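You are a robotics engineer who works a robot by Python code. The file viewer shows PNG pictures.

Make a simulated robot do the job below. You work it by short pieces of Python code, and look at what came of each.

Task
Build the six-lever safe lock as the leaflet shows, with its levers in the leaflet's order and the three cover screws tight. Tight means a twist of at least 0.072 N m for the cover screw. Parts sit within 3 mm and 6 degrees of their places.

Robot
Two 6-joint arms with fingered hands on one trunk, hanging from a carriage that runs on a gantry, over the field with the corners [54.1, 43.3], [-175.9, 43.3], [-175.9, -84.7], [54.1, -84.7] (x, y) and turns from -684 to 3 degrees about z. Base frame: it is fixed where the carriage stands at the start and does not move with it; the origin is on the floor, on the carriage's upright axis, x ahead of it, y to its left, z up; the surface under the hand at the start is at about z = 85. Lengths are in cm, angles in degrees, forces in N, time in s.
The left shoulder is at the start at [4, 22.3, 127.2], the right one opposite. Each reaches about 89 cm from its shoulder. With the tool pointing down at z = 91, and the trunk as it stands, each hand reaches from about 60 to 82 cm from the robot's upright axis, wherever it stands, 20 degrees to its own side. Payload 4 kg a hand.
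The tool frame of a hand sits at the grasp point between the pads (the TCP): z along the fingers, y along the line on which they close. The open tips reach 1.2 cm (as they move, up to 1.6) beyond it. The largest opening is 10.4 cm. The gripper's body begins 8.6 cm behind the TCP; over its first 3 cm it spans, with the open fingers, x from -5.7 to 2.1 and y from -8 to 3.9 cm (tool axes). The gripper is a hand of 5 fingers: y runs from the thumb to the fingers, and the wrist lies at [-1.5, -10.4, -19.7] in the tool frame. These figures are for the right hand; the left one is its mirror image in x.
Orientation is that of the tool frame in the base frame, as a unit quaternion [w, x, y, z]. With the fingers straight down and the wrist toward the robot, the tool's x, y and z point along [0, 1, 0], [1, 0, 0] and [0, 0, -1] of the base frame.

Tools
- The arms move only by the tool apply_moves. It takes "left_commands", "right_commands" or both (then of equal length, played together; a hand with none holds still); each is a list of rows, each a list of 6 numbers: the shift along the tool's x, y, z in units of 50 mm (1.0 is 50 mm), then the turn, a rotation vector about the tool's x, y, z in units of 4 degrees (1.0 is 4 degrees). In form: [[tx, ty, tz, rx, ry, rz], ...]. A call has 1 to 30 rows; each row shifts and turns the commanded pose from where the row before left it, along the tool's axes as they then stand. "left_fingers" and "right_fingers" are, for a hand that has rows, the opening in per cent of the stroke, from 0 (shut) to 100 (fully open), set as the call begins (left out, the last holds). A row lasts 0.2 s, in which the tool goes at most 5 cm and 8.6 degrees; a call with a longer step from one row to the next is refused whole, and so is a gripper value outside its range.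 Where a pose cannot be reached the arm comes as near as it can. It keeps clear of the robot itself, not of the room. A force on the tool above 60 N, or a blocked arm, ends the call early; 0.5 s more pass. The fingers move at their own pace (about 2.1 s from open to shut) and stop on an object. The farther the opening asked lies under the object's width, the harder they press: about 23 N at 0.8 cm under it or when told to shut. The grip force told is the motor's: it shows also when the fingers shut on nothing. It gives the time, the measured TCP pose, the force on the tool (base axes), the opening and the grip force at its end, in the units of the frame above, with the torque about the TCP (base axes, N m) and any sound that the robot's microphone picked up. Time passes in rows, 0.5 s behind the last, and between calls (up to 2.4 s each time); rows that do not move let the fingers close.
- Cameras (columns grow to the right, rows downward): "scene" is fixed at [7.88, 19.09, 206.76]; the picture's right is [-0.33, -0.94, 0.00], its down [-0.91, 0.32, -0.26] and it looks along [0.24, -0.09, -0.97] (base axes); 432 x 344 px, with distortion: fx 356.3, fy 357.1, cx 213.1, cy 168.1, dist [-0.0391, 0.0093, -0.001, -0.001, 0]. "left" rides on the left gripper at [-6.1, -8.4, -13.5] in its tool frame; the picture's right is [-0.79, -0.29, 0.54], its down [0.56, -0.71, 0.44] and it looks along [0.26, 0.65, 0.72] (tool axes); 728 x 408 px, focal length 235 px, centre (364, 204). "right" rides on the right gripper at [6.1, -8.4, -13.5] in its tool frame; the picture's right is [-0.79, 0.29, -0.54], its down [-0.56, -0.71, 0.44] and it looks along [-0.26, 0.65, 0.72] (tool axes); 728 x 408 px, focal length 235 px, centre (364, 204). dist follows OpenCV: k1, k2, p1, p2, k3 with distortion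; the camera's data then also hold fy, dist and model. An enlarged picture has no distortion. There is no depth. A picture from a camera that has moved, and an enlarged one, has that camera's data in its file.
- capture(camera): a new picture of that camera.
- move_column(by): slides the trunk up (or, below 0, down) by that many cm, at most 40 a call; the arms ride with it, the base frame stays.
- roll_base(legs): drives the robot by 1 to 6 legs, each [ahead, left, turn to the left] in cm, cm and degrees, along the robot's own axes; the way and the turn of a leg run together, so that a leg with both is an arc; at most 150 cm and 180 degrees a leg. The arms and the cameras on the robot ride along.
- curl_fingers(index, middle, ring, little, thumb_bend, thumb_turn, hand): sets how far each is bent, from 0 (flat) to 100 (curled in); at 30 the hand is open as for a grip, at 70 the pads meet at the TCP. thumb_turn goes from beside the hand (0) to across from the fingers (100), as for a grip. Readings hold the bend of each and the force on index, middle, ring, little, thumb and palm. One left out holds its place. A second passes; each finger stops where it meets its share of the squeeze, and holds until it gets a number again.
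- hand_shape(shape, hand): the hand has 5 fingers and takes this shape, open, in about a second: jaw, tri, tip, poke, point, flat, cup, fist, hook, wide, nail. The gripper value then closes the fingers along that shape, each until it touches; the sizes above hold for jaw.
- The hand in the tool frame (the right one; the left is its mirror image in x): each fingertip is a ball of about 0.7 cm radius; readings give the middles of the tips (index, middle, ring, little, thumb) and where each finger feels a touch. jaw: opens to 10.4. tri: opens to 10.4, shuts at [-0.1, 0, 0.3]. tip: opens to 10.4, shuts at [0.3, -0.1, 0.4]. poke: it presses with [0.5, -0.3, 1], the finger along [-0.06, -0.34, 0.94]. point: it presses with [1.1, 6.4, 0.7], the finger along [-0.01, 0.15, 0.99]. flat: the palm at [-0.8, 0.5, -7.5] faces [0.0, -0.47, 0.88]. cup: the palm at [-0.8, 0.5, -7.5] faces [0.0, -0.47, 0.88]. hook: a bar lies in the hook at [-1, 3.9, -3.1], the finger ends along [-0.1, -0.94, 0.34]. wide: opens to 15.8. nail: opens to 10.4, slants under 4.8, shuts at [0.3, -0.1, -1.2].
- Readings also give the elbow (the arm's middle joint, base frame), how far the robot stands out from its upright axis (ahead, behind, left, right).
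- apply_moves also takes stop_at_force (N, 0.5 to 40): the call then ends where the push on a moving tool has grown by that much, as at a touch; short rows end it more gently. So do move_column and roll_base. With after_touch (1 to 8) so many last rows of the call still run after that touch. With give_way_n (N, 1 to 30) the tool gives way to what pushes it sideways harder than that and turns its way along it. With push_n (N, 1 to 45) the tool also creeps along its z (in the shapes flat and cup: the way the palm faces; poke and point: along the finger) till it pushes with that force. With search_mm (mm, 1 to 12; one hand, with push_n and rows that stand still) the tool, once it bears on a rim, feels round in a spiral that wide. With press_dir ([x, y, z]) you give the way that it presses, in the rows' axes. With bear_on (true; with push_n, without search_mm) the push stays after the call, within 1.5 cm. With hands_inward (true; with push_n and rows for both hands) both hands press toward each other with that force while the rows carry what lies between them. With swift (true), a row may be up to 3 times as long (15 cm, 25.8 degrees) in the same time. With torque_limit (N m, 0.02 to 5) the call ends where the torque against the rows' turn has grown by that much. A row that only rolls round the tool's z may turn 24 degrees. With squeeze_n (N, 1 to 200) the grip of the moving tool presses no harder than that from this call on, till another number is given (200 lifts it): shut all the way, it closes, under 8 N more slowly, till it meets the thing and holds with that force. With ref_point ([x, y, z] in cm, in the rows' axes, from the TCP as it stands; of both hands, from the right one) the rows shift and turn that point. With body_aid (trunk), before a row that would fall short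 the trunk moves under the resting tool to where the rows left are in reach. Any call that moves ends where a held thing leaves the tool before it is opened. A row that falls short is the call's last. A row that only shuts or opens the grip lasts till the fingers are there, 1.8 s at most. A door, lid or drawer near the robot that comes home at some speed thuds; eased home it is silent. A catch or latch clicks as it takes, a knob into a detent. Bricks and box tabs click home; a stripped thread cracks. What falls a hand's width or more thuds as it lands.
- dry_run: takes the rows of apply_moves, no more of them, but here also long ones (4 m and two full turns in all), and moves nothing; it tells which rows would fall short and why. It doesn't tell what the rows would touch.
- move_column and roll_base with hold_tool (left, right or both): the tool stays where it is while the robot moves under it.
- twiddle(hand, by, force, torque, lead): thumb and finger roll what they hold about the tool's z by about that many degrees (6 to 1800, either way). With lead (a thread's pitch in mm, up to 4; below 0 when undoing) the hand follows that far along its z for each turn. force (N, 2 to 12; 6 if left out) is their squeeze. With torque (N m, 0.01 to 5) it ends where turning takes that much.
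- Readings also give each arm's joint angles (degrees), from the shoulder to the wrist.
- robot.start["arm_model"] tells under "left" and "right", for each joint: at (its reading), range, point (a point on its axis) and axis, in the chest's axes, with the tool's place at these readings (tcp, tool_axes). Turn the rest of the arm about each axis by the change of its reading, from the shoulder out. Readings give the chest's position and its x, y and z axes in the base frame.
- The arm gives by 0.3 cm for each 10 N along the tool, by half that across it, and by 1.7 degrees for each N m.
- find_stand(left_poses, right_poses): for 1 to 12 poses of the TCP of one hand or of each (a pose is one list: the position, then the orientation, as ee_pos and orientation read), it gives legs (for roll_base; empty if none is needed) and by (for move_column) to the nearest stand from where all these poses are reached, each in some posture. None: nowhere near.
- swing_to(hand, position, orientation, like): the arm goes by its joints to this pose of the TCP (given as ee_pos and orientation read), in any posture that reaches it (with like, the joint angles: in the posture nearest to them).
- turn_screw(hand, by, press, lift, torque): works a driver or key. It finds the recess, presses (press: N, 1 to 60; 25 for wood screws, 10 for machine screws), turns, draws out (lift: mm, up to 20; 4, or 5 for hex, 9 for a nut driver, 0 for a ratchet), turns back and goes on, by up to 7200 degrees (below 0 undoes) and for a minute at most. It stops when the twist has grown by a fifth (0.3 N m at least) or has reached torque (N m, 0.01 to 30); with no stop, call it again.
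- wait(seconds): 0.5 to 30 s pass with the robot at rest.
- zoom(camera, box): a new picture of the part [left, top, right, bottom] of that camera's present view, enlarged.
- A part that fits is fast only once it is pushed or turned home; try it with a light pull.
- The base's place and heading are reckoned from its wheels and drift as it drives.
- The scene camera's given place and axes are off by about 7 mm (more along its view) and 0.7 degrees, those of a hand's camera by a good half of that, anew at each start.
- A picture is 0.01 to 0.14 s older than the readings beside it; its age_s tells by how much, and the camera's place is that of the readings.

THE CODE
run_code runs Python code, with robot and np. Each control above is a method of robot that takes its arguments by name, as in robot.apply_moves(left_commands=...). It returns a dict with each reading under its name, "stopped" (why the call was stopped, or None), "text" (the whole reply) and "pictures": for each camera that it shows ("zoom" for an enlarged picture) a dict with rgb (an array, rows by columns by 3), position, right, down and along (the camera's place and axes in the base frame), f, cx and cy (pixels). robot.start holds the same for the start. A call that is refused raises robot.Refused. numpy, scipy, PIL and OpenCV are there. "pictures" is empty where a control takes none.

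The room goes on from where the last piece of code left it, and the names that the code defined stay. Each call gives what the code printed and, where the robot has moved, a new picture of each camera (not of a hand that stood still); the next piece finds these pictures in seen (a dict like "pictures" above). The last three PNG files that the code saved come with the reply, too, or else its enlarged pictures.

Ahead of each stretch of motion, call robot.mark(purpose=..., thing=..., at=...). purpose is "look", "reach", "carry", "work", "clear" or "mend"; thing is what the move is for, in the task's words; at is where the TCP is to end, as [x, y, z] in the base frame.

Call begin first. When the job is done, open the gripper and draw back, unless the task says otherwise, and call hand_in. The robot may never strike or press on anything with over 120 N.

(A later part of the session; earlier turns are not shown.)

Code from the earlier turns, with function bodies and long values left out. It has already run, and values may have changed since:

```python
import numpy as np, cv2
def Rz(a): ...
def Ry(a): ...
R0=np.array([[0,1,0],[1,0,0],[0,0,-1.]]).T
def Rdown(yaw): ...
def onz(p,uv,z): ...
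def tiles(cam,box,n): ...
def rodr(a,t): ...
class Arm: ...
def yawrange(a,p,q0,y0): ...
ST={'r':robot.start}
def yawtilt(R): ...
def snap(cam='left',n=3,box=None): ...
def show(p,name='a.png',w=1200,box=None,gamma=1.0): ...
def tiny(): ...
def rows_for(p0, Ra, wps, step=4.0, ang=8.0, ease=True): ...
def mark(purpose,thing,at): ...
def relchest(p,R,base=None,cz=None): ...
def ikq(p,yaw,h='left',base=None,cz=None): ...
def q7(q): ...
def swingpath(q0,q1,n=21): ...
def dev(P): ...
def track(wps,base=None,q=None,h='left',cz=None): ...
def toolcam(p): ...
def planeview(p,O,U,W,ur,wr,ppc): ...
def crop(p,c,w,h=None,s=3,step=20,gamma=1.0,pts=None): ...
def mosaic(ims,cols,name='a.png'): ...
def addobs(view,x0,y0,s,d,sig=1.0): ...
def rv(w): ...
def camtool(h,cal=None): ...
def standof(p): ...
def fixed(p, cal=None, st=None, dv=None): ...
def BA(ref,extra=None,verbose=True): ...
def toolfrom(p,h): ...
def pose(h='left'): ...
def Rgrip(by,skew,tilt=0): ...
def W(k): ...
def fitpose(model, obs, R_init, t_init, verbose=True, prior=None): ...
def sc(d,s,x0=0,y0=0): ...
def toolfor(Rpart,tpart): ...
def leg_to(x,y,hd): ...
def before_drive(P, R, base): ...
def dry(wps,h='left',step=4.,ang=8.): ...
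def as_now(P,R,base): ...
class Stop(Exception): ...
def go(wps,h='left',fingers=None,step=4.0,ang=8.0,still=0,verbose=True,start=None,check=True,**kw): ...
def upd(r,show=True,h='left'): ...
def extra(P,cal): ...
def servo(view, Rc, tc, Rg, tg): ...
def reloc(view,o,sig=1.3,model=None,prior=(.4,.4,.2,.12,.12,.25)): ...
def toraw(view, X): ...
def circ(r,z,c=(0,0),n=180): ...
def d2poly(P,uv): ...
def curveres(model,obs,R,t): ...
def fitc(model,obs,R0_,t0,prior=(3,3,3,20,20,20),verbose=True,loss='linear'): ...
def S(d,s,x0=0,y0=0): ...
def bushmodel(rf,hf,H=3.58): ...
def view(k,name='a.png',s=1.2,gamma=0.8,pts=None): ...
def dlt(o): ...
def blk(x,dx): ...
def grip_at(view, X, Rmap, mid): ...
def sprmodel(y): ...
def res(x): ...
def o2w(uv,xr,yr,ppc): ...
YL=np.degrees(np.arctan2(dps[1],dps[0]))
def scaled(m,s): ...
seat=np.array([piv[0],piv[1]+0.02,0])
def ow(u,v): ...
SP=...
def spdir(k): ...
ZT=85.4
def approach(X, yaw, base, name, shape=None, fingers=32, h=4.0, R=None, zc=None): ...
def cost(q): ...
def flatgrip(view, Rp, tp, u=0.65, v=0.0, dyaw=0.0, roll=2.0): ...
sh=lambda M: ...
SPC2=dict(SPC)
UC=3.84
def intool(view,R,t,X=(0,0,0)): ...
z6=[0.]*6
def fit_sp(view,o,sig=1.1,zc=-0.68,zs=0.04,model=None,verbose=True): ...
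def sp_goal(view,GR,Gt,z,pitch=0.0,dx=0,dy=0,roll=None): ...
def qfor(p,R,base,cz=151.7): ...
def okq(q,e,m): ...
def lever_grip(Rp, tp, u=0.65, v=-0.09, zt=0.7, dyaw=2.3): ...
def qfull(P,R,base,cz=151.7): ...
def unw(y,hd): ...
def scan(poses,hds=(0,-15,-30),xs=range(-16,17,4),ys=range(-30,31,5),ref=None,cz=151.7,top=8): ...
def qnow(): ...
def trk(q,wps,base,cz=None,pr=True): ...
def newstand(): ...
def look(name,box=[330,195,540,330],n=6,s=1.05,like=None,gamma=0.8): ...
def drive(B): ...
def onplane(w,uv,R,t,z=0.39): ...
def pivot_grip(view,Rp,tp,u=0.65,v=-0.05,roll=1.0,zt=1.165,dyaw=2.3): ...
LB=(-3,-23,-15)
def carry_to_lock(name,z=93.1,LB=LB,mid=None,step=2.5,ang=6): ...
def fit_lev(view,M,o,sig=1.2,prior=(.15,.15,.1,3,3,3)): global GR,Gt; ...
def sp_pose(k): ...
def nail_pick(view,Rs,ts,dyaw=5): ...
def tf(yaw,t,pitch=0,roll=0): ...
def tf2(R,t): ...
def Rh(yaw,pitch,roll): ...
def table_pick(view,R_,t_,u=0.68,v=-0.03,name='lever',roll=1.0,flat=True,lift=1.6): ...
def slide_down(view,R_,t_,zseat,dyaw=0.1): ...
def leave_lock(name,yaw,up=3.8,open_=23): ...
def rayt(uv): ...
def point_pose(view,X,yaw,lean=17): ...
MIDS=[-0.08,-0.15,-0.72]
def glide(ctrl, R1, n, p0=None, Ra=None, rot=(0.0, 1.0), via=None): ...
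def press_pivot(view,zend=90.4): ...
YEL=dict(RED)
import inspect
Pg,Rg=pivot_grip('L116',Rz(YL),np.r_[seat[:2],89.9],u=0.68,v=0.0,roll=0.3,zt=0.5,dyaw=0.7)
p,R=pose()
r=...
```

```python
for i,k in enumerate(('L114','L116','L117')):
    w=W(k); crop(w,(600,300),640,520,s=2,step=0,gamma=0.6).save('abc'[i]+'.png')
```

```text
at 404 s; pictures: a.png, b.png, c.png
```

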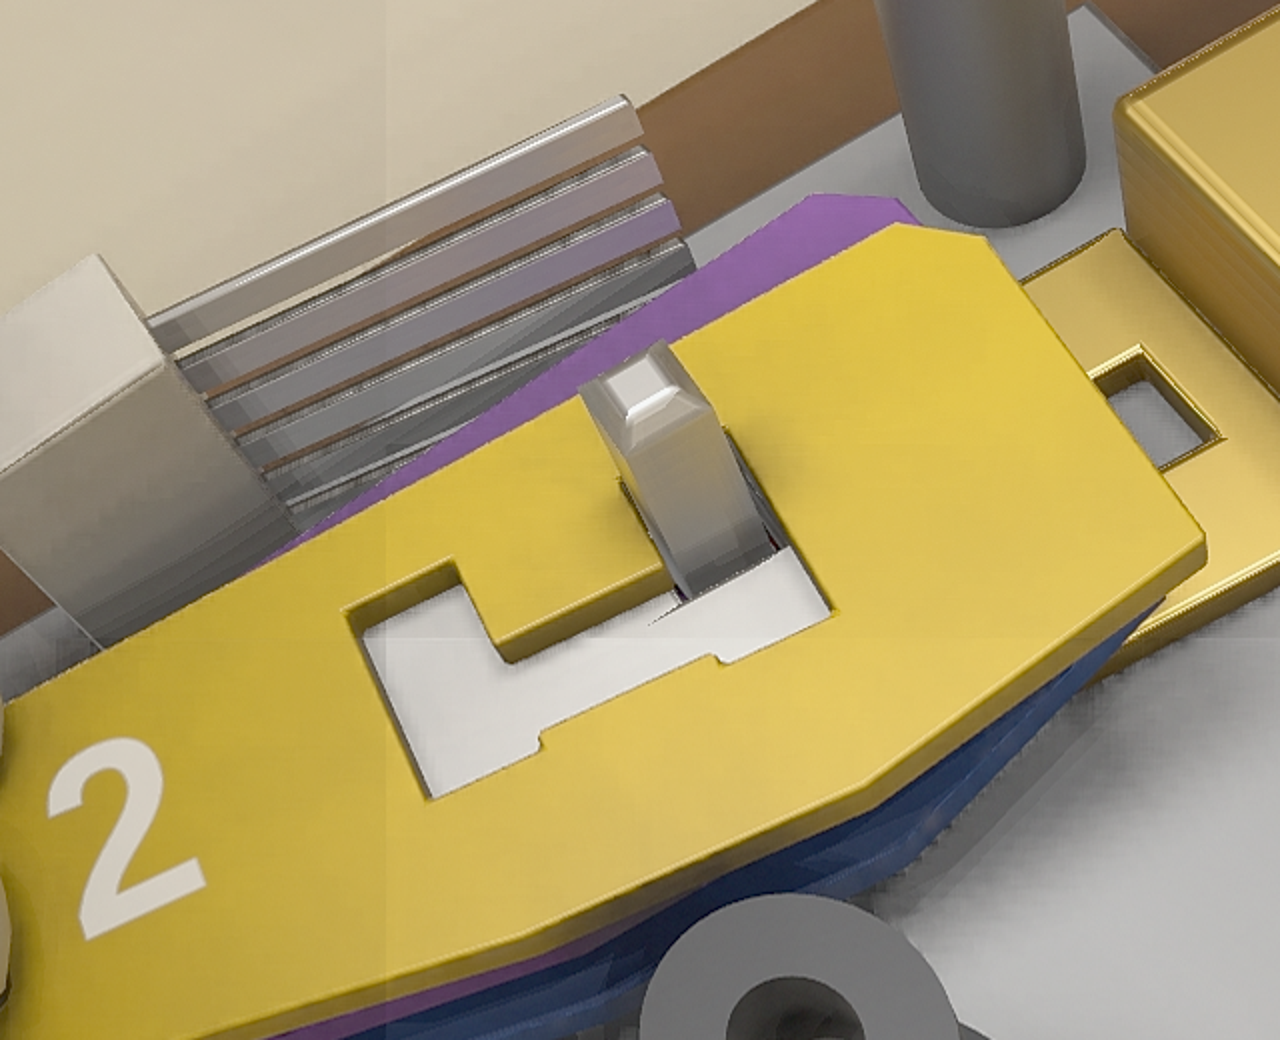

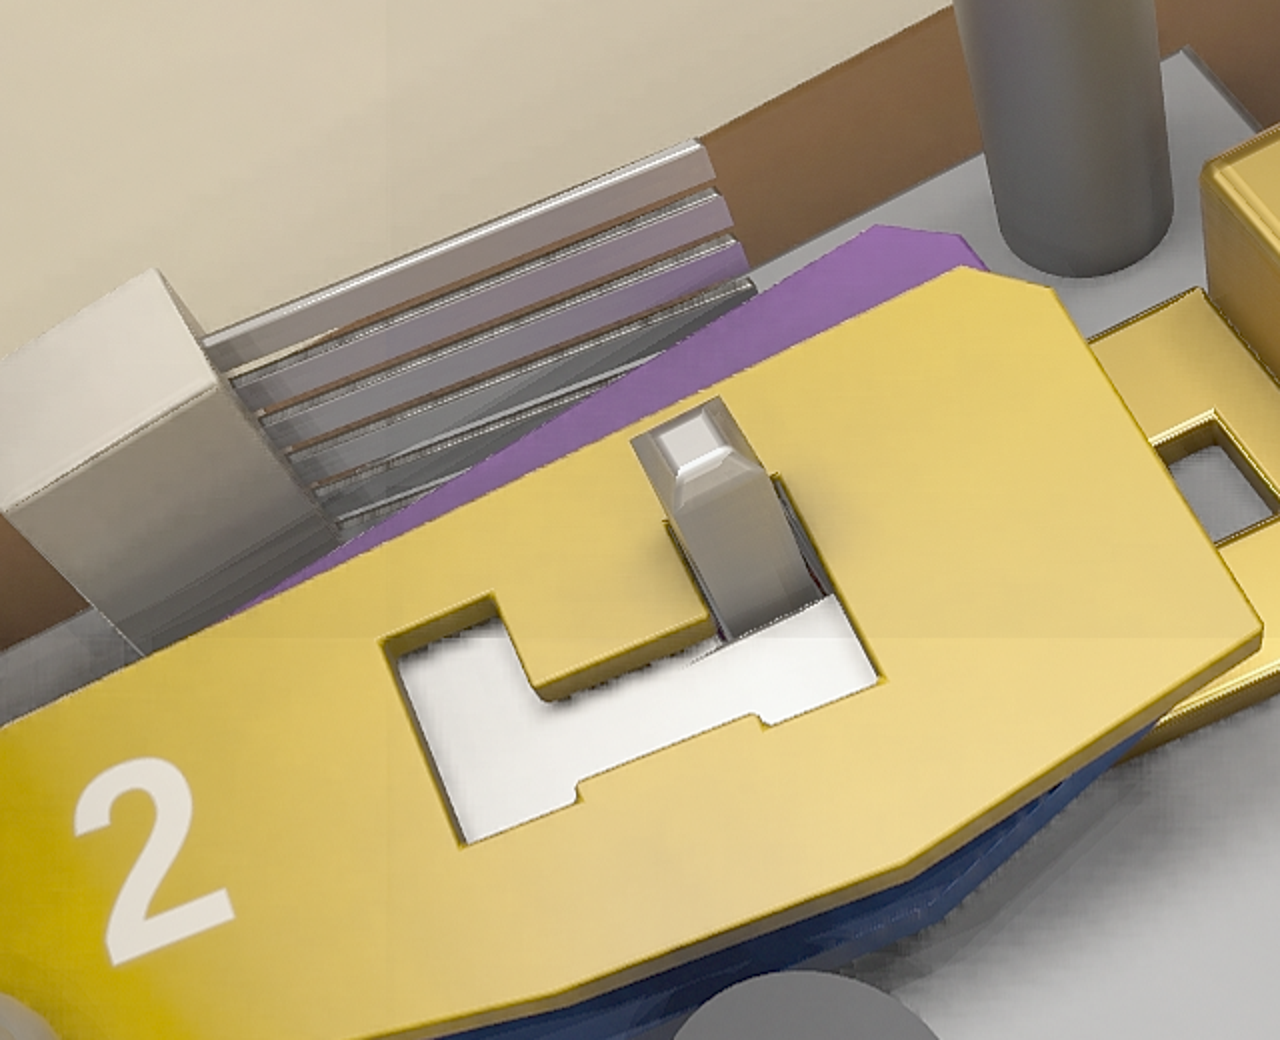

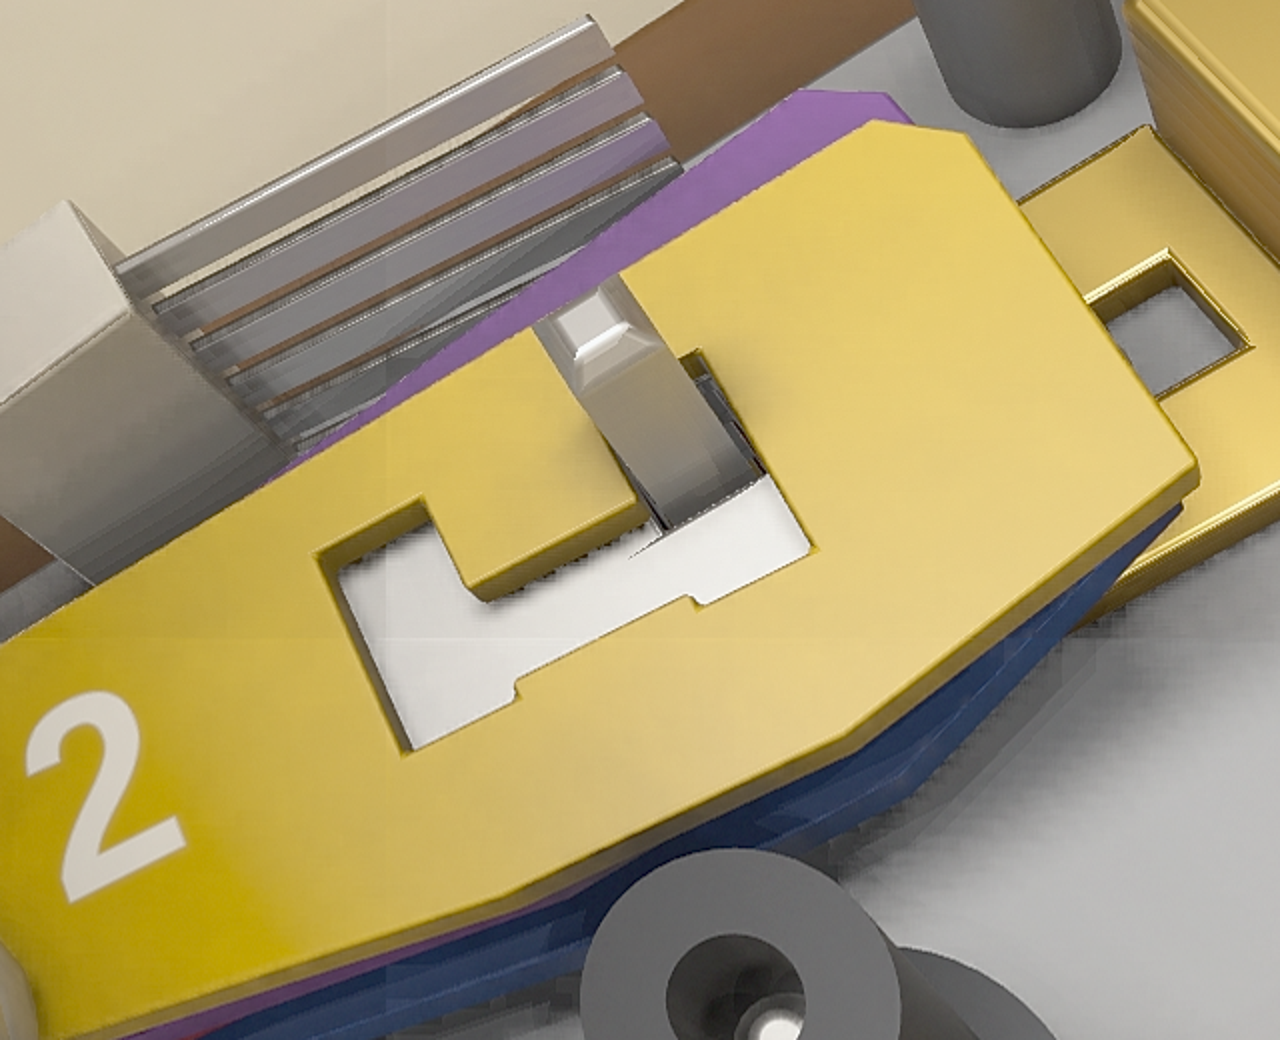

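```python
p,R=pose()
Pg,Rg=grip_at('L117',[30.6,-4.0,90.1],Rdown(0),[0,-4.6,0.1]); print(Pg)
mark('mend','yellow lever',Pg)
wps=[(p+[0,0,1.2],R,1.2)]+glide([p+[0.3,-0.5,3.6],Pg+[0,1.0,3.6],Pg+[0,0,1.9]],Rg,7,p0=p+[0,0,1.2],Ra=R)
r=go(wps,fingers=75,ang=8.5); print(r['left_fingertips'],r['left_finger forces'])
look('L118',[320,160,600,408],n=4,s=1.0)
```

```text
[35.083 -4.093 90.119]
t=406.2 stop=None pos=[34.94, -4.13, 91.67] ypr=[ 0.5 -0.   0.2] F=[0.7, -0.4, -1.0] open=7.86 grip=0.1
  | stops so far: 1
[[-0.97, 4.63, 0.36], [0.97, 4.6, 0.43], [2.55, -0.61, -5.58], [4.18, -1.0, -6.17], [0.02, -4.7, 0.33]] [0.0, 0.0, 0.1, 0.0, 0.1, 0.0]
at 406 s; pictures: scene, left, a.png
```

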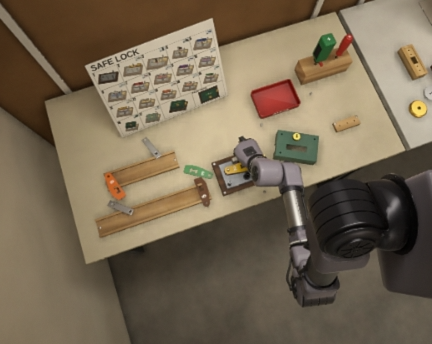

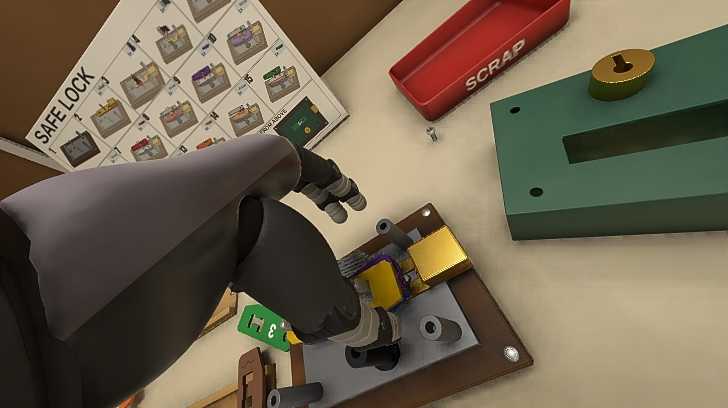

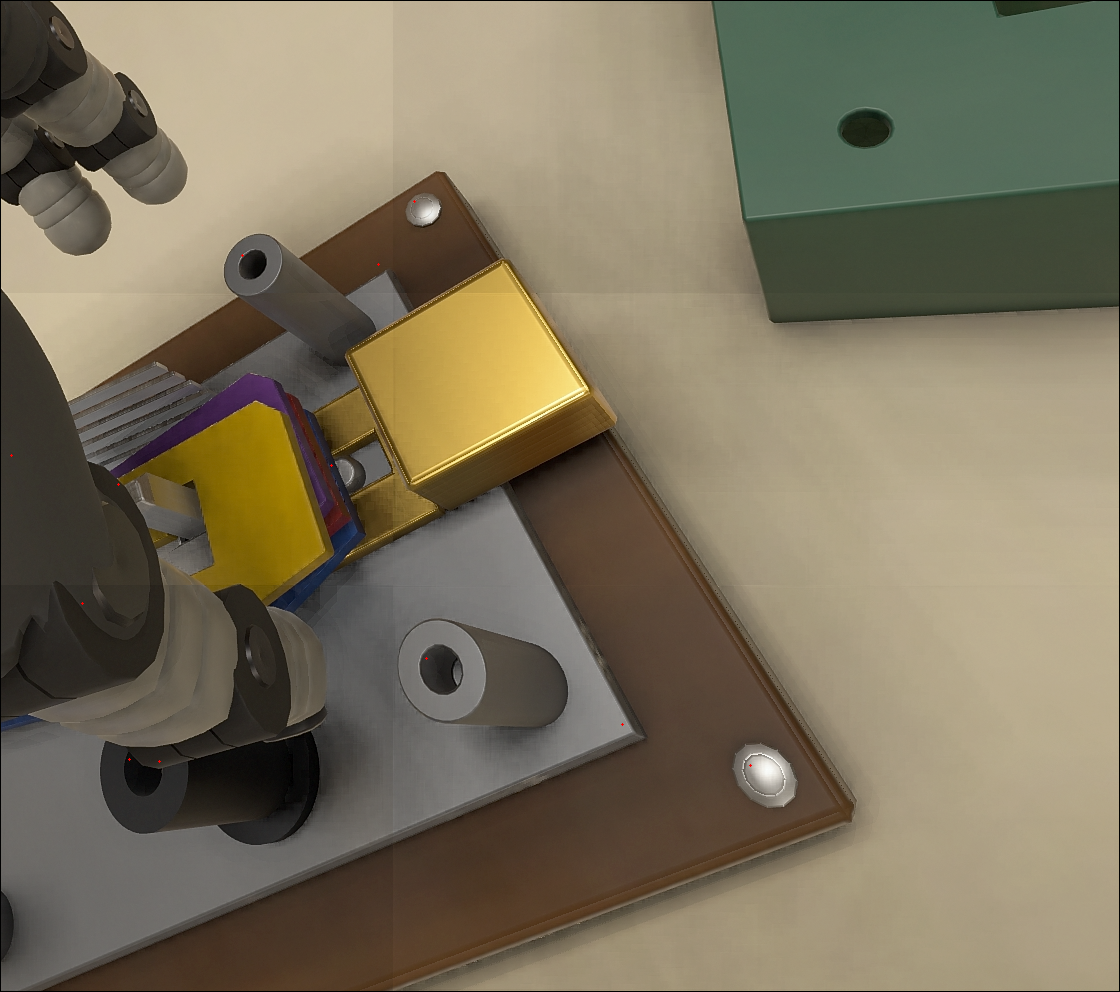

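```python
reloc('L118',S({'PF':(252,264),'PN':(440,670),'cNR':(640,735),'cFR':(388,271),'wFR':(423,209),'wNR':(764,775),'bushtop':(141,771)},1.0))
w=W('L118')
for k,uv,z in (('y t3',(329,553),90.27),('y t1',(256,401),90.27),('p t1',(250,374),89.7),('p t2',(272,377),89.7),('p t3',(328,503),89.7),('r t3',(349,519),89.12),('b t3',(364,532),88.55)):
    print(k,np.ravel(onz(w,uv,z)).round(2))
TH=[0.02,-4.7,0.13]
P1,R1=grip_at('L118',[30.65,-4.0,90.1],Rdown(0),TH); P2,_=grip_at('L118',[31.42,-4.0,90.1],Rdown(0),TH); print(pose()[0],P1,P2)
mark('mend','yellow lever',P2)
r=go([(P1+[0,0,0.5],R1,0.6),(P1+[0.1,0,0],R1,0.4),(P2,R1,0.2)],stop_at_force=3); print(r['left_fingertips'],r['left_finger forces'])
look('L119',[320,160,600,408],n=4,s=1.0,like='L118')
```

```text
reloc L118 [ 0.173  0.073  0.125  0.058 -0.059 -0.132] px [0.7 1.4 4.  1.1 1.2 2.3 0.6]
y t3 [31.82 -4.99 90.27]
y t1 [34.75 -4.76 90.27]
p t1 [35.6  -4.63 89.7 ]
p t2 [35.3  -5.02 89.7 ]
p t3 [32.73 -5.1  89.7 ]
r t3 [32.53 -5.14 89.12]
b t3 [32.4  -5.11 88.55]
[34.916 -4.061 91.598] [35.175 -4.094 90.105] [35.945 -4.093 90.104]
t=408.3 stop=None pos=[35.86, -4.19, 90.08] ypr=[-0.   0.7 -0.1] F=[0.1, 0.6, -0.2] open=7.86 grip=0.0
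  | stops so far: 1
[[-0.97, 4.63, 0.36], [0.97, 4.6, 0.43], [2.55, -0.61, -5.58], [4.18, -1.0, -6.17], [0.02, -4.7, 0.33]] [0.0, 0.0, 0.0, 0.0, 0.0, 0.0]
at 408 s; pictures: scene, left, a.png
```

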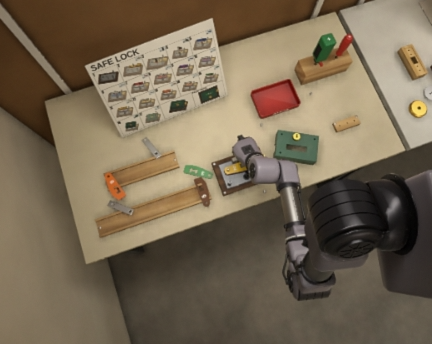

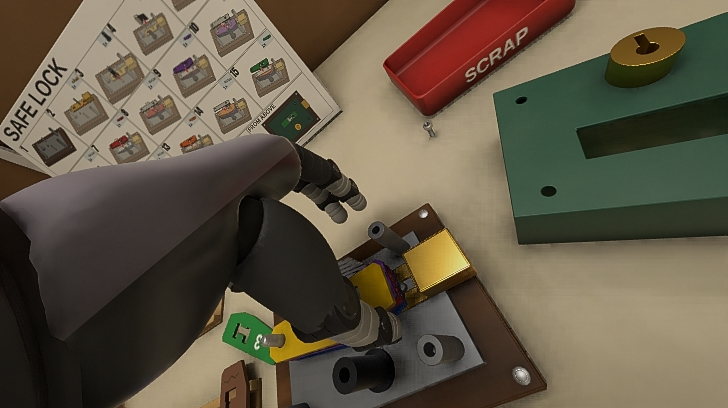

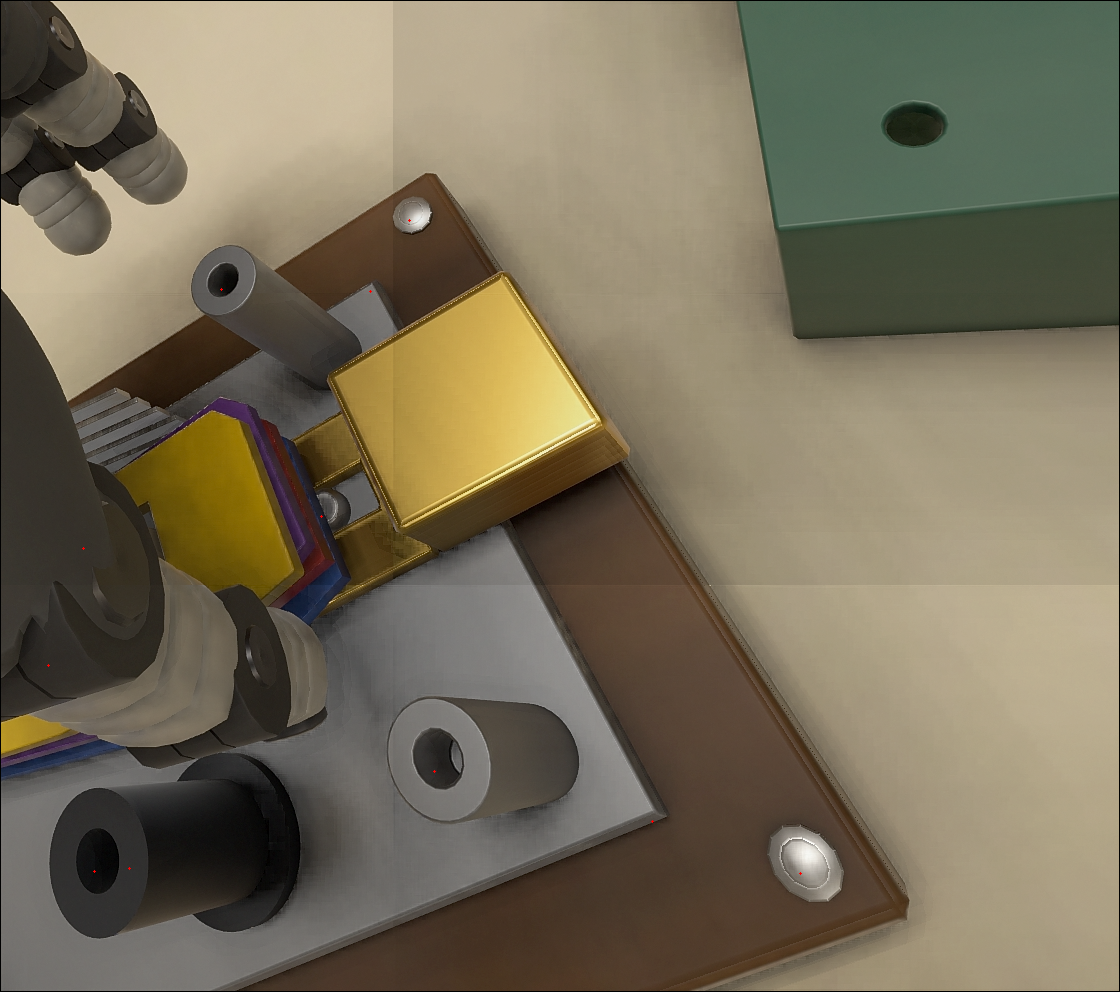

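```python
reloc('L119',S({'PF':(223,280),'PN':(437,759),'cNR':(660,814),'cFR':(374,283),'wFR':(412,215),'wNR':(806,862),'bushtop':(97,861)},1.0))
w=W('L119')
for k,uv,z in (('y t3',(299,569),90.27),('y t1',(210,411),90.27),('y t2',(238,420),90.27),('p t1',(219,396),89.7),('p t2',(246,404),89.7),('p t3',(314,541),89.7),('r t3',(332,557),89.12),('b t3',(347,578),88.55)):
    print(k,np.ravel(onz(w,uv,z)).round(2))
for k in ('t1','t2','t3'): print(k,(Rz(YL)@YEL[k]+np.r_[seat[:2],89.88]).round(2))
crop(w,(260,500),300,300,s=3.5,step=0,gamma=0.6).save('a.png')
```

```text
reloc L119 [ 0.098  0.198  0.063  0.1   -0.12  -0.134] px [1.  2.  3.6 0.7 1.6 1.8 1.1]
y t3 [32.34 -5.03 90.27]
y t1 [35.24 -4.57 90.27]
y t2 [34.84 -4.98 90.27]
p t1 [35.69 -4.58 89.7 ]
p t2 [35.3  -4.99 89.7 ]
p t3 [32.77 -5.2  89.7 ]
r t3 [32.61 -5.17 89.12]
b t3 [32.4  -5.07 88.55]
t1 [35.28 -4.65 90.27]
t2 [34.88 -5.04 90.27]
t3 [32.43 -5.03 90.27]
at 408 s; pictures: a.png
```

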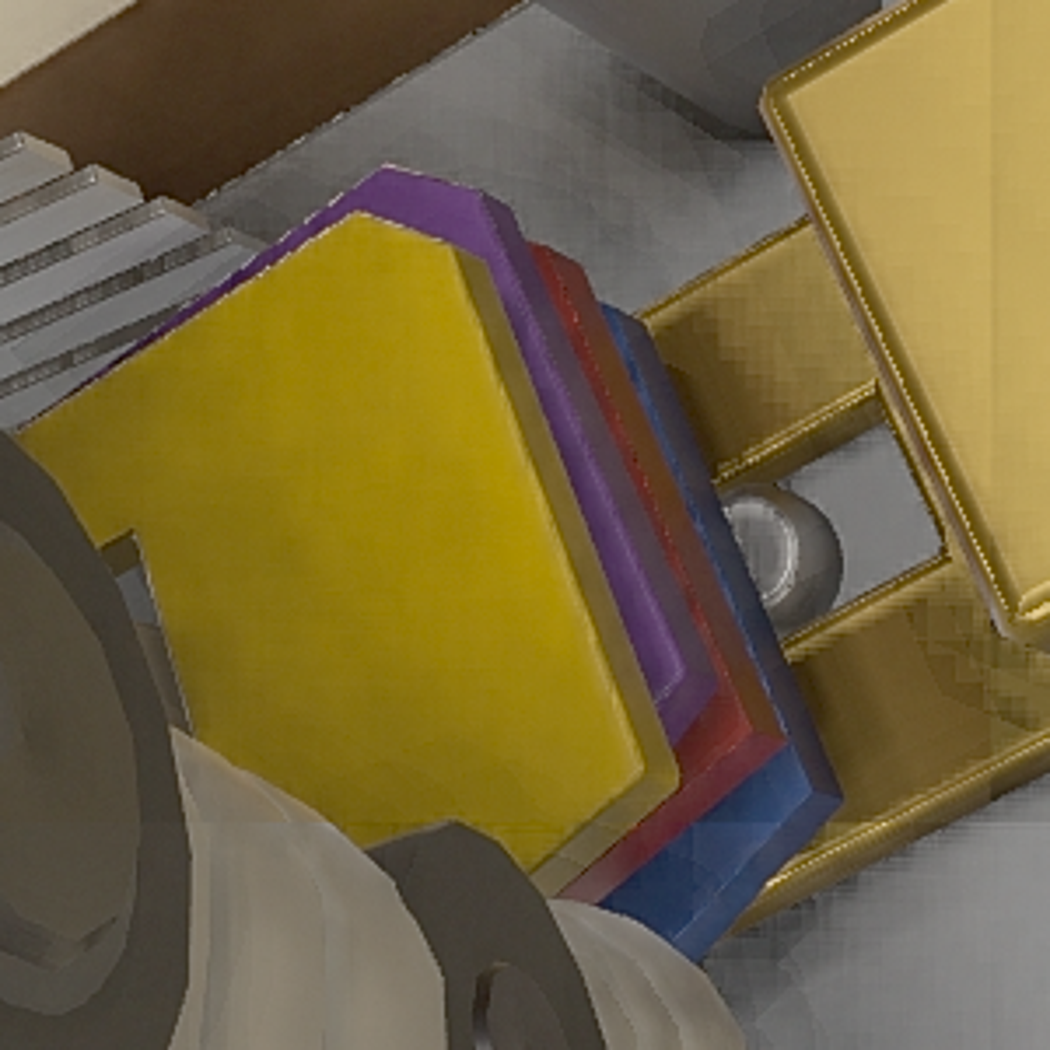

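```python
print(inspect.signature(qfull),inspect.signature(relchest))
pS1=(np.array([51.5,26.6,85.3]),Rdown(-65)@Ry(0)); pLs=(np.array([33.7,0.3,91.0]),Rdown(5)); pOr=(np.array([46.1,43.6,87.4]),Rdown(-70)); pLl=(np.array([33.7,3.5,91.5]),Rdown(2))
import time; t0=time.time()
for cz in (151.7,143):
    print('cz',cz,'S1+lock'); scan([pS1,pLs],hds=(15,0,-15,-30),xs=range(-8,13,4),ys=range(-35,6,5),ref=(-3,-23,-15),cz=cz,top=5)
print(time.time()-t0)
print('S1+orange'); scan([pS1,pOr],hds=(0,-15,-30),xs=range(-8,13,4),ys=range(-15,26,5),ref=(-3,-23,-15),top=5)
print('orange+lock'); scan([pOr,pLl],hds=(15,0,-15,-30),xs=range(-8,13,4),ys=range(-25,6,5),ref=(-3,-23,-15),top=5)
```

```text
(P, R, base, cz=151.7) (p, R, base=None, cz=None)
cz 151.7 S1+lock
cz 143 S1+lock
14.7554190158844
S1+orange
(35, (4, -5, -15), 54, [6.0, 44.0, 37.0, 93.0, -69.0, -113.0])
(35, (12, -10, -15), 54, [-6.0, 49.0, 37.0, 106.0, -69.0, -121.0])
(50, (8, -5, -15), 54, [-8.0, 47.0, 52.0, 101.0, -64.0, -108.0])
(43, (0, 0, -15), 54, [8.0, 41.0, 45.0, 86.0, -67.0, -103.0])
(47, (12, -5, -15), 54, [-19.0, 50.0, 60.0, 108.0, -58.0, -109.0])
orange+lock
at 408 s; pictures: none, as the robot has not moved
```

```python
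pS1=(np.array([51.5,26.6,85.3]),Rdown(-65)@Ry(7)); pS1b=(np.array([51.5,26.6,90]),Rdown(-65))
scan([pS1,pS1b],hds=(-5,-15,-25),xs=range(-6,13,3),ys=range(-26,6,3),ref=(-3,-23,-15),top=8)
print('lock'); scan([pLs,pLl],hds=(-5,-15,-25,-35),xs=range(-9,13,3),ys=range(-26,6,3),ref=(4,-5,-15),top=8)
print(SP, MIDS, UC)
for k,v in SPC2.items(): print(k,np.round(v,2).tolist() if np.size(v)<=6 else np.shape(v))
```

```text
(36, (0, -14, -15), 37, [11.0, 39.0, 51.0, 81.0, -66.0, -90.0])
(50, (3, -14, -15), 37, [2.0, 41.0, 61.0, 84.0, -62.0, -86.0])
(51, (6, -17, -15), 37, [-4.0, 45.0, 62.0, 91.0, -61.0, -90.0])
(47, (0, -11, -15), 37, [8.0, 37.0, 59.0, 78.0, -64.0, -84.0])
(49, (9, -20, -15), 37, [-9.0, 49.0, 61.0, 98.0, -60.0, -95.0])
(57, (6, -14, -15), 37, [-7.0, 44.0, 69.0, 88.0, -58.0, -84.0])
(54, (3, -11, -15), 37, [-1.0, 39.0, 67.0, 80.0, -61.0, -81.0])
(54, (9, -17, -15), 37, [-12.0, 48.0, 69.0, 95.0, -56.0, -89.0])
lock
(16, (-3, -23, -15), 7, [-32.0, 10.0, 105.0, -10.0, -39.0, 31.0])
(19, (-3, -20, -25), 13, [-40.0, 12.0, 105.0, -21.0, -37.0, 51.0])
(16, (-6, -14, -35), 18, [-40.0, 9.0, 105.0, -28.0, -41.0, 62.0])
(20, (-3, -17, -35), 17, [-46.0, 12.0, 105.0, -32.0, -37.0, 69.0])
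(19, (-6, -23, -15), 7, [-27.0, 11.0, 102.0, -7.0, -41.0, 29.0])
(23, (3, -26, -15), 8, [-43.0, 14.0, 107.0, -14.0, -31.0, 40.0])
(17, (-9, -17, -25), 13, [-29.0, 10.0, 102.0, -17.0, -43.0, 43.0])
(19, (6, -26, -15), 8, [-47.0, 13.0, 108.0, -18.0, -28.0, 43.0])
{'S1': (array([55.2 , 27.72]), array([49.16, 25.52])), 'S2': (array([39.56, 46.88]), array([37.52, 53.32])), 'S3': (array([32.4 , 40.08]), array([36.6 , 44.96])), 'S4': (array([54.32, 41.72]), array([51.2 , 35.72])), 'S5': (array([50.92, 49.88]), array([56.88, 46.56]))} [-0.08, -0.15, -0.72] 3.84
c [0.0, 0.0, 0.17]
hole (181, 3)
a [-0.9, 1.1, 0.17]
b [8.55, 1.1, 0.17]
d [8.55, -1.1, 0.17]
e [-0.9, -1.1, 0.17]
q1 [6.35, 0.4, 0.17]
q2 [7.16, 0.4, 0.17]
q3 [7.16, -0.4, 0.17]
q4 [6.35, -0.4, 0.17]
far [[-0.9, 1.1, 0.17], [8.55, 1.1, 0.17]]
near [[-0.9, -1.1, 0.17], [8.55, -1.1, 0.17]]
at 408 s; pictures: none, as the robot has not moved
```

```python
def scan2(poses,hds,xs,ys,cz=151.7,ref=None,top=8):
    out=[]
    for hd in hds:
      for bx in xs:
        for by in ys:
            b=(bx,by,hd); mm=99; ym=0; qs=[]
            for P,R in poses:
                pr,_=relchest(P,R0,b,cz)
                if np.hypot(pr[0]-4,pr[1]-22.3)>62 or pr[1]<18: mm=-9; break
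                q,e,m,Pw=qfull(P,R,b,cz); qs.append(q.round(0).tolist())
                mm=min(mm,m if e<0.05 else -9,(q[1]+5)*2); ym=max(ym,Pw[:,1].max())
                if mm<3: break
            if mm>=3 and ym<64: out.append((round(mm),b,round(ym),qs))
    out.sort(key=lambda o:-min(o[0],16)+(0.15*np.hypot(o[1][0]-ref[0],o[1][1]-ref[1])+0.05*abs(o[1][2]-ref[2]) if ref else 0))
    for o in out[:top]: print(o)
t0=time.time()
scan2([pS1,pLs],(-15,-25,-35,-45),range(-6,13,3),range(-29,-7,3),ref=(-3,-23,-15)); print(time.time()-t0)
print('orange'); scan2([pOr,pLl],(-25,-35,-45,-55),range(-6,13,3),range(-23,1,3),ref=(-3,-23,-15))
```

```text
(14, (0, -17, -35), 36, [[-5.0, 49.0, 24.0, 123.0, -56.0, -125.0], [-46.0, 2.0, 105.0, -39.0, -37.0, 69.0]])
(12, (9, -23, -25), 36, [[-11.0, 49.0, 34.0, 121.0, -57.0, -125.0], [-54.0, 2.0, 105.0, -45.0, -25.0, 69.0]])
(10, (3, -17, -45), 36, [[-26.0, 49.0, 26.0, 150.0, -55.0, -134.0], [-56.0, 2.0, 104.0, -53.0, -35.0, 93.0]])
(10, (-3, -11, -45), 36, [[-24.0, 51.0, 39.0, 141.0, -44.0, -120.0], [-44.0, -0.0, 105.0, -42.0, -44.0, 77.0]])
(8, (3, -17, -35), 36, [[-21.0, 50.0, 41.0, 132.0, -48.0, -121.0], [-49.0, -1.0, 105.0, -45.0, -34.0, 72.0]])
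(8, (-3, -14, -35), 36, [[10.0, 47.0, 10.0, 114.0, -59.0, -127.0], [-39.0, -0.0, 104.0, -36.0, -41.0, 63.0]])
(8, (12, -23, -25), 36, [[-21.0, 50.0, 44.0, 127.0, -52.0, -125.0], [-58.0, 1.0, 103.0, -55.0, -22.0, 79.0]])
(9, (-6, -8, -45), 36, [[-20.0, 50.0, 42.0, 133.0, -42.0, -113.0], [-37.0, -1.0, 103.0, -39.0, -47.0, 72.0]])
17.514695644378662
orange
at 408 s; pictures: none, as the robot has not moved
```

```python
B1=(1,-14,-15)
Rs1=Rz(-160)@Ry(-7); ts1=np.array([55.07,27.9,ZT]); com=Rs1@[UC,0,0]+ts1; print(com)
Rg=Rs1@Rz(95)@R0; Pg=com-Rg@np.array(MIDS); print(Pg,yawtilt(Rg))
Ph=Pg+[0,0,7.0]
Pb,Rb=before_drive(Ph,Rg,B1); p,R=pose(); print(Pb,yawtilt(Rb))
p1=p+[-0.35,0,0.6]
wps=[(p1,R,0.7)]+glide([p1+[0,0,6.5],[38,2,97],Pb+[-2,-5,3],Pb],Rb,12,p0=p1,Ra=R,rot=(0.2,1.0))
trk(qnow(),wps,ST['r']['robot x, y, heading'])
mark('clear','yellow lever',p1+[0,0,4])
print(dry(wps,ang=8.5)['text'][:300])
```

```text
[51.488 26.596 85.868]
[51.541 26.464 85.142] [-65.037   0.609  -6.974]
[47.143 18.208 92.142] [-64.337   0.609  -6.974]
q [ 12.  40.  52.  80. -73. -84.] margin 19 J2min -4 err 0.00 ymax 29 maxstep 16
every row is in reach
left fingertips at the last pose, as now bent (base frame): [[48.1, 13.7, 91.9], [49.9, 14.6, 91.6], [49.7, 20.3, 97.4], [51.1, 21.3, 97.8], [45.0, 22.5, 91.9]]
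at 408 s; pictures: scene
```

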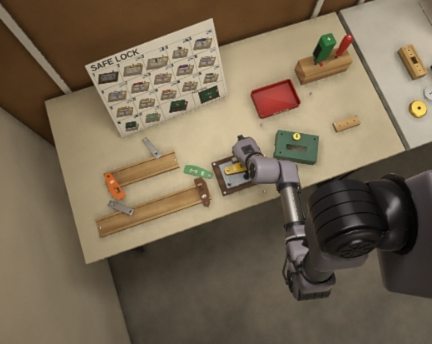

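```python
wps=[(p1,R,0.7)]+glide([p1+[0,0,7.5],[36,10,97],Pb+[-3,-2,3],Pb],Rb,12,p0=p1,Ra=R,rot=(0.25,1.0))
trk(qnow(),wps,ST['r']['robot x, y, heading'])
mark('reach','spacer',Pg)
r=go(wps,ang=8.5)
if r['stopped']: raise Stop('stopped')
r=upd(robot.hand_shape(shape='nail',hand='left'))
r=drive(B1)
p,R=pose(); r=go(glide([Pg+[0,0,4.5],Pg+[0,0,2.4]],Rg,6),fingers=30,ang=8.5,still=2); print(r['left_fingertips'])
look('L120')
```

```text
q [ 12.  40.  52.  80. -73. -84.] margin 20 J2min -3 err 0.00 ymax 29 maxstep 12
t=412.1 stop=None pos=[46.87, 18.28, 91.96] ypr=[-64.3   0.3  -6.9] F=[-0.1, 0.1, -0.4] open=7.83 grip=0.1
  | stops so far: 1
t=413.0 stop=None pos=[46.87, 18.27, 91.96] ypr=[-64.3   0.4  -7. ] F=[-0.4, -1.0, 0.3] open=10.02 grip=0.1
  | stops so far: 1
t=414.4 stop=None pos=[51.44, 26.68, 92.01] ypr=[-65.2   0.4  -7.1] F=[-0.3, 0.3, 0.3] open=10.03 grip=0.0
  | stops so far: 1
base [1.03, -14.2, -15.2]
Traceback (most recent call last):
  File "code251", line 8, in <module>
    p,R=pose(); r=go(glide([Pg+[0,0,4.5],Pg+[0,0,2.4]],Rg,6),fingers=30,ang=8.5,still=2); print(r['left_fingertips'])
                  ~~^^^^^^^^^^^^^^^^^^^^^^^^^^^^^^^^^^^^^^^^^^^^^^^^^^^^^^^^^^^^^^^^^^^^
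Stop: left hand would fall short: row 5, 6 (row 5: the arm is stretched; short by 0.6 cm and 0.0 degrees; the last pose is in reach with the trunk moved by -10.0 cm; with body_aid the robot looks for a place from which the rows are in reach)
left fingertips at the last pose, as now bent (base frame): [[53.0, 20.6, 87.3], [52.8, 27.3, 92.1], [54.2, 28.3, 92.8], [55.6, 29.2, 93.2], [49.0, 31.7, 87.5]]
at 414 s; pictures: scene, right, left
```

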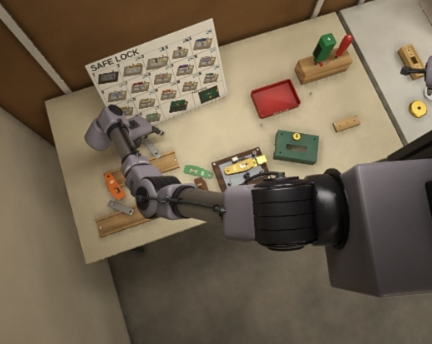

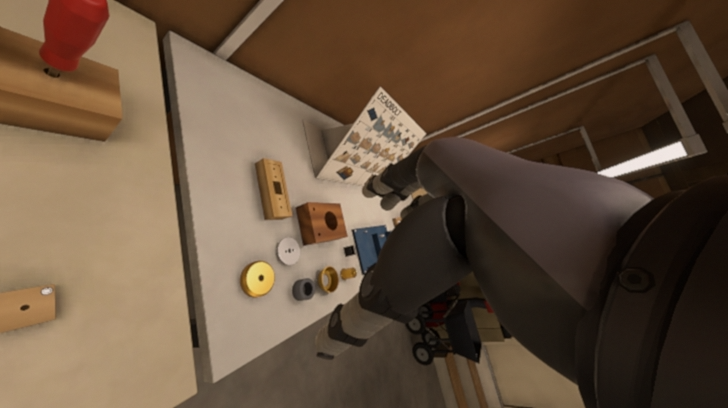

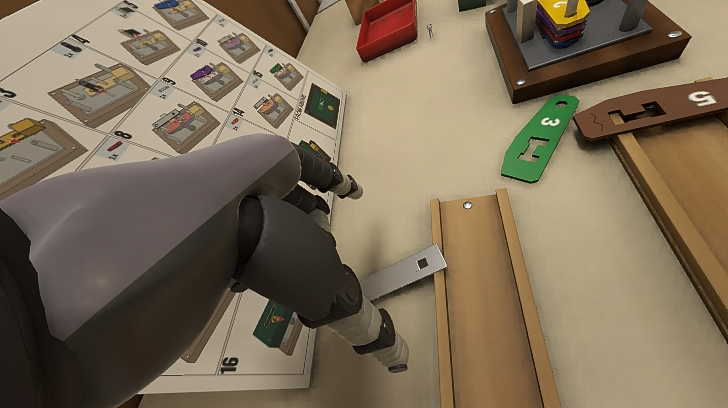

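```python
b=ST['r']['robot x, y, heading']
for tl in (0,-2,-3.5,-7):
  for dy in (5,12):
    Rg_=Rz(-160)@Ry(tl)@Rz(90+dy)@R0; Pg_=com-Rg_@np.array(MIDS)
    for cz in (151.6,148):
        q,e,m,Pw=qfull(Pg_-[0,0,0.5],Rg_,b,cz); print(tl,dy,cz,q.round(0),round(e,2),round(m))
print(ST['r']['chest position'])
p=robot.zoom(camera='left',box=[480,0,700,124])['pictures']['zoom']; show(p,'a.png',gamma=0.7)
```

```text
0 5 151.6 [  35.   34.    5.   78.  -63. -120.] 1.4 3
0 5 148 [ 12.  38.  47.  81. -65. -94.] 0.0 45
0 12 151.6 [  24.   35.   22.   82.  -59. -106.] 0.03 20
0 12 148 [  7.  39.  53.  82. -59. -85.] 0.0 51
-2 5 151.6 [  38.   33.    2.   76.  -64. -121.] 2.15 0
-2 5 148 [ 15.  38.  42.  80. -67. -95.] 0.0 40
-2 12 151.6 [  21.   35.   28.   81.  -61. -100.] 0.72 26
-2 12 148 [  9.  38.  50.  81. -61. -86.] 0.0 48
-3.5 5 151.6 [  32.   33.   11.   77.  -67. -113.] 3.46 9
-3.5 5 148 [ 18.  37.  38.  79. -68. -96.] 0.0 36
-3.5 12 151.6 [ 16.  35.  37.  80. -62. -94.] 1.33 35
-3.5 12 148 [ 11.  38.  47.  81. -63. -86.] 0.0 45
-7 5 151.6 [  31.   33.   13.   75.  -71. -109.] 5.07 11
-7 5 148 [  27.   36.   24.   76.  -71. -101.] 0.21 22
-7 12 151.6 [ 23.  34.  27.  78. -66. -96.] 3.72 25
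-7 12 148 [ 17.  37.  39.  79. -67. -88.] 0.0 37
[0.92, -14.07, 151.68]
at 414 s; pictures: a.png
```

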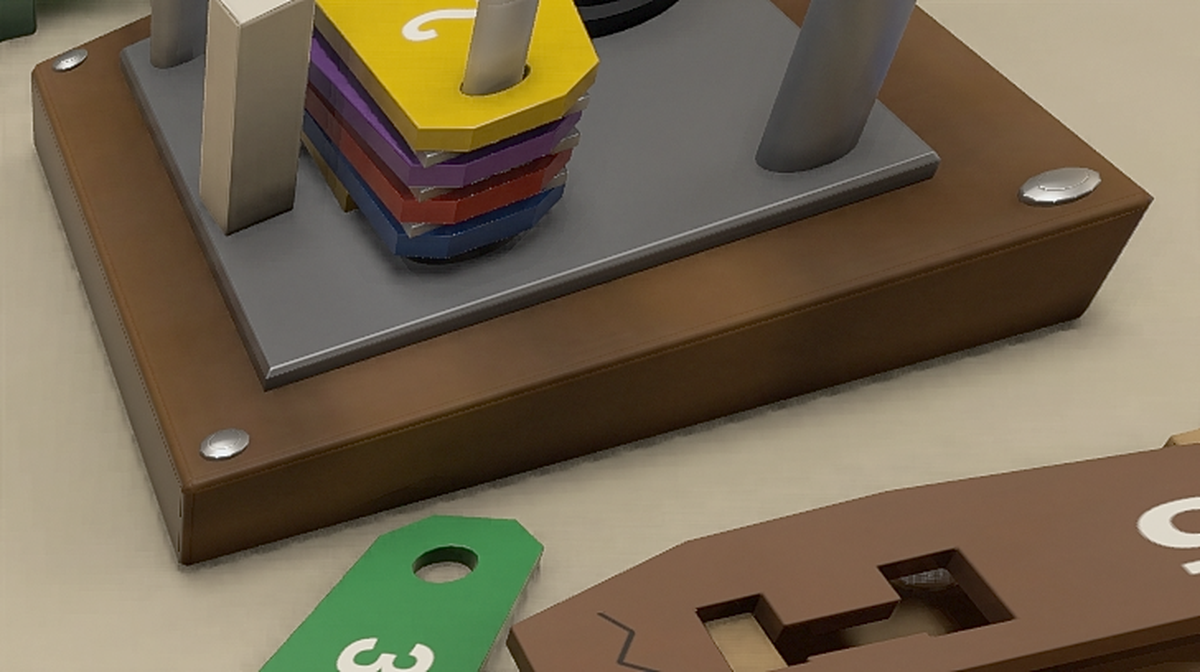

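```python
for cz in (151.7,147):
    for P,R in (pLs,pLl):
        q,e,m,Pw=qfull(P,R,LB,cz); print(cz,q.round(0),round(e,2),round(m))
r=upd(robot.move_column(by=-4.4)); newstand()
Rg=Rz(-160)@Ry(-6.5)@Rz(95)@R0; Pg=com-Rg@np.array(MIDS)
p,R=pose(); r=go([(Pg+[0,0,2.3],Rg,0.1)],fingers=30,still=4); print(r['left_fingertips'],r['left_joint angles'])
look('L120')
```

```text
151.7 [-30.   3. 103. -17. -40.  32.] 0.0 26
151.7 [-32.  10. 105. -10. -39.  31.] 0.0 33
147 [-32.   4. 114. -14. -48.  29.] 0.0 27
147 [-35.  13. 115.  -8. -47.  31.] 0.0 29
t=415.6 stop=None pos=[51.5, 26.72, 87.65] ypr=[-65.2   0.4  -7.1] F=[0.3, 0.3, -0.1] open=10.03 grip=0.1
  | stops so far: 1
t=417.7 stop=None pos=[51.48, 26.5, 87.41] ypr=[-65.1   0.7  -6.7] F=[-0.12, 0.15, 0.02] open=3.23 grip=0.1
  | stops so far: 1
[[-0.78, 2.15, -1.19], [1.0, -0.42, -4.75], [2.56, -0.76, -5.55], [4.18, -1.0, -6.17], [-0.01, -2.44, -1.26]] [11.8, 40.3, 0.0, 51.4, 80.4, -72.2, -84.9]
at 418 s; pictures: scene, right, left, a.png
```

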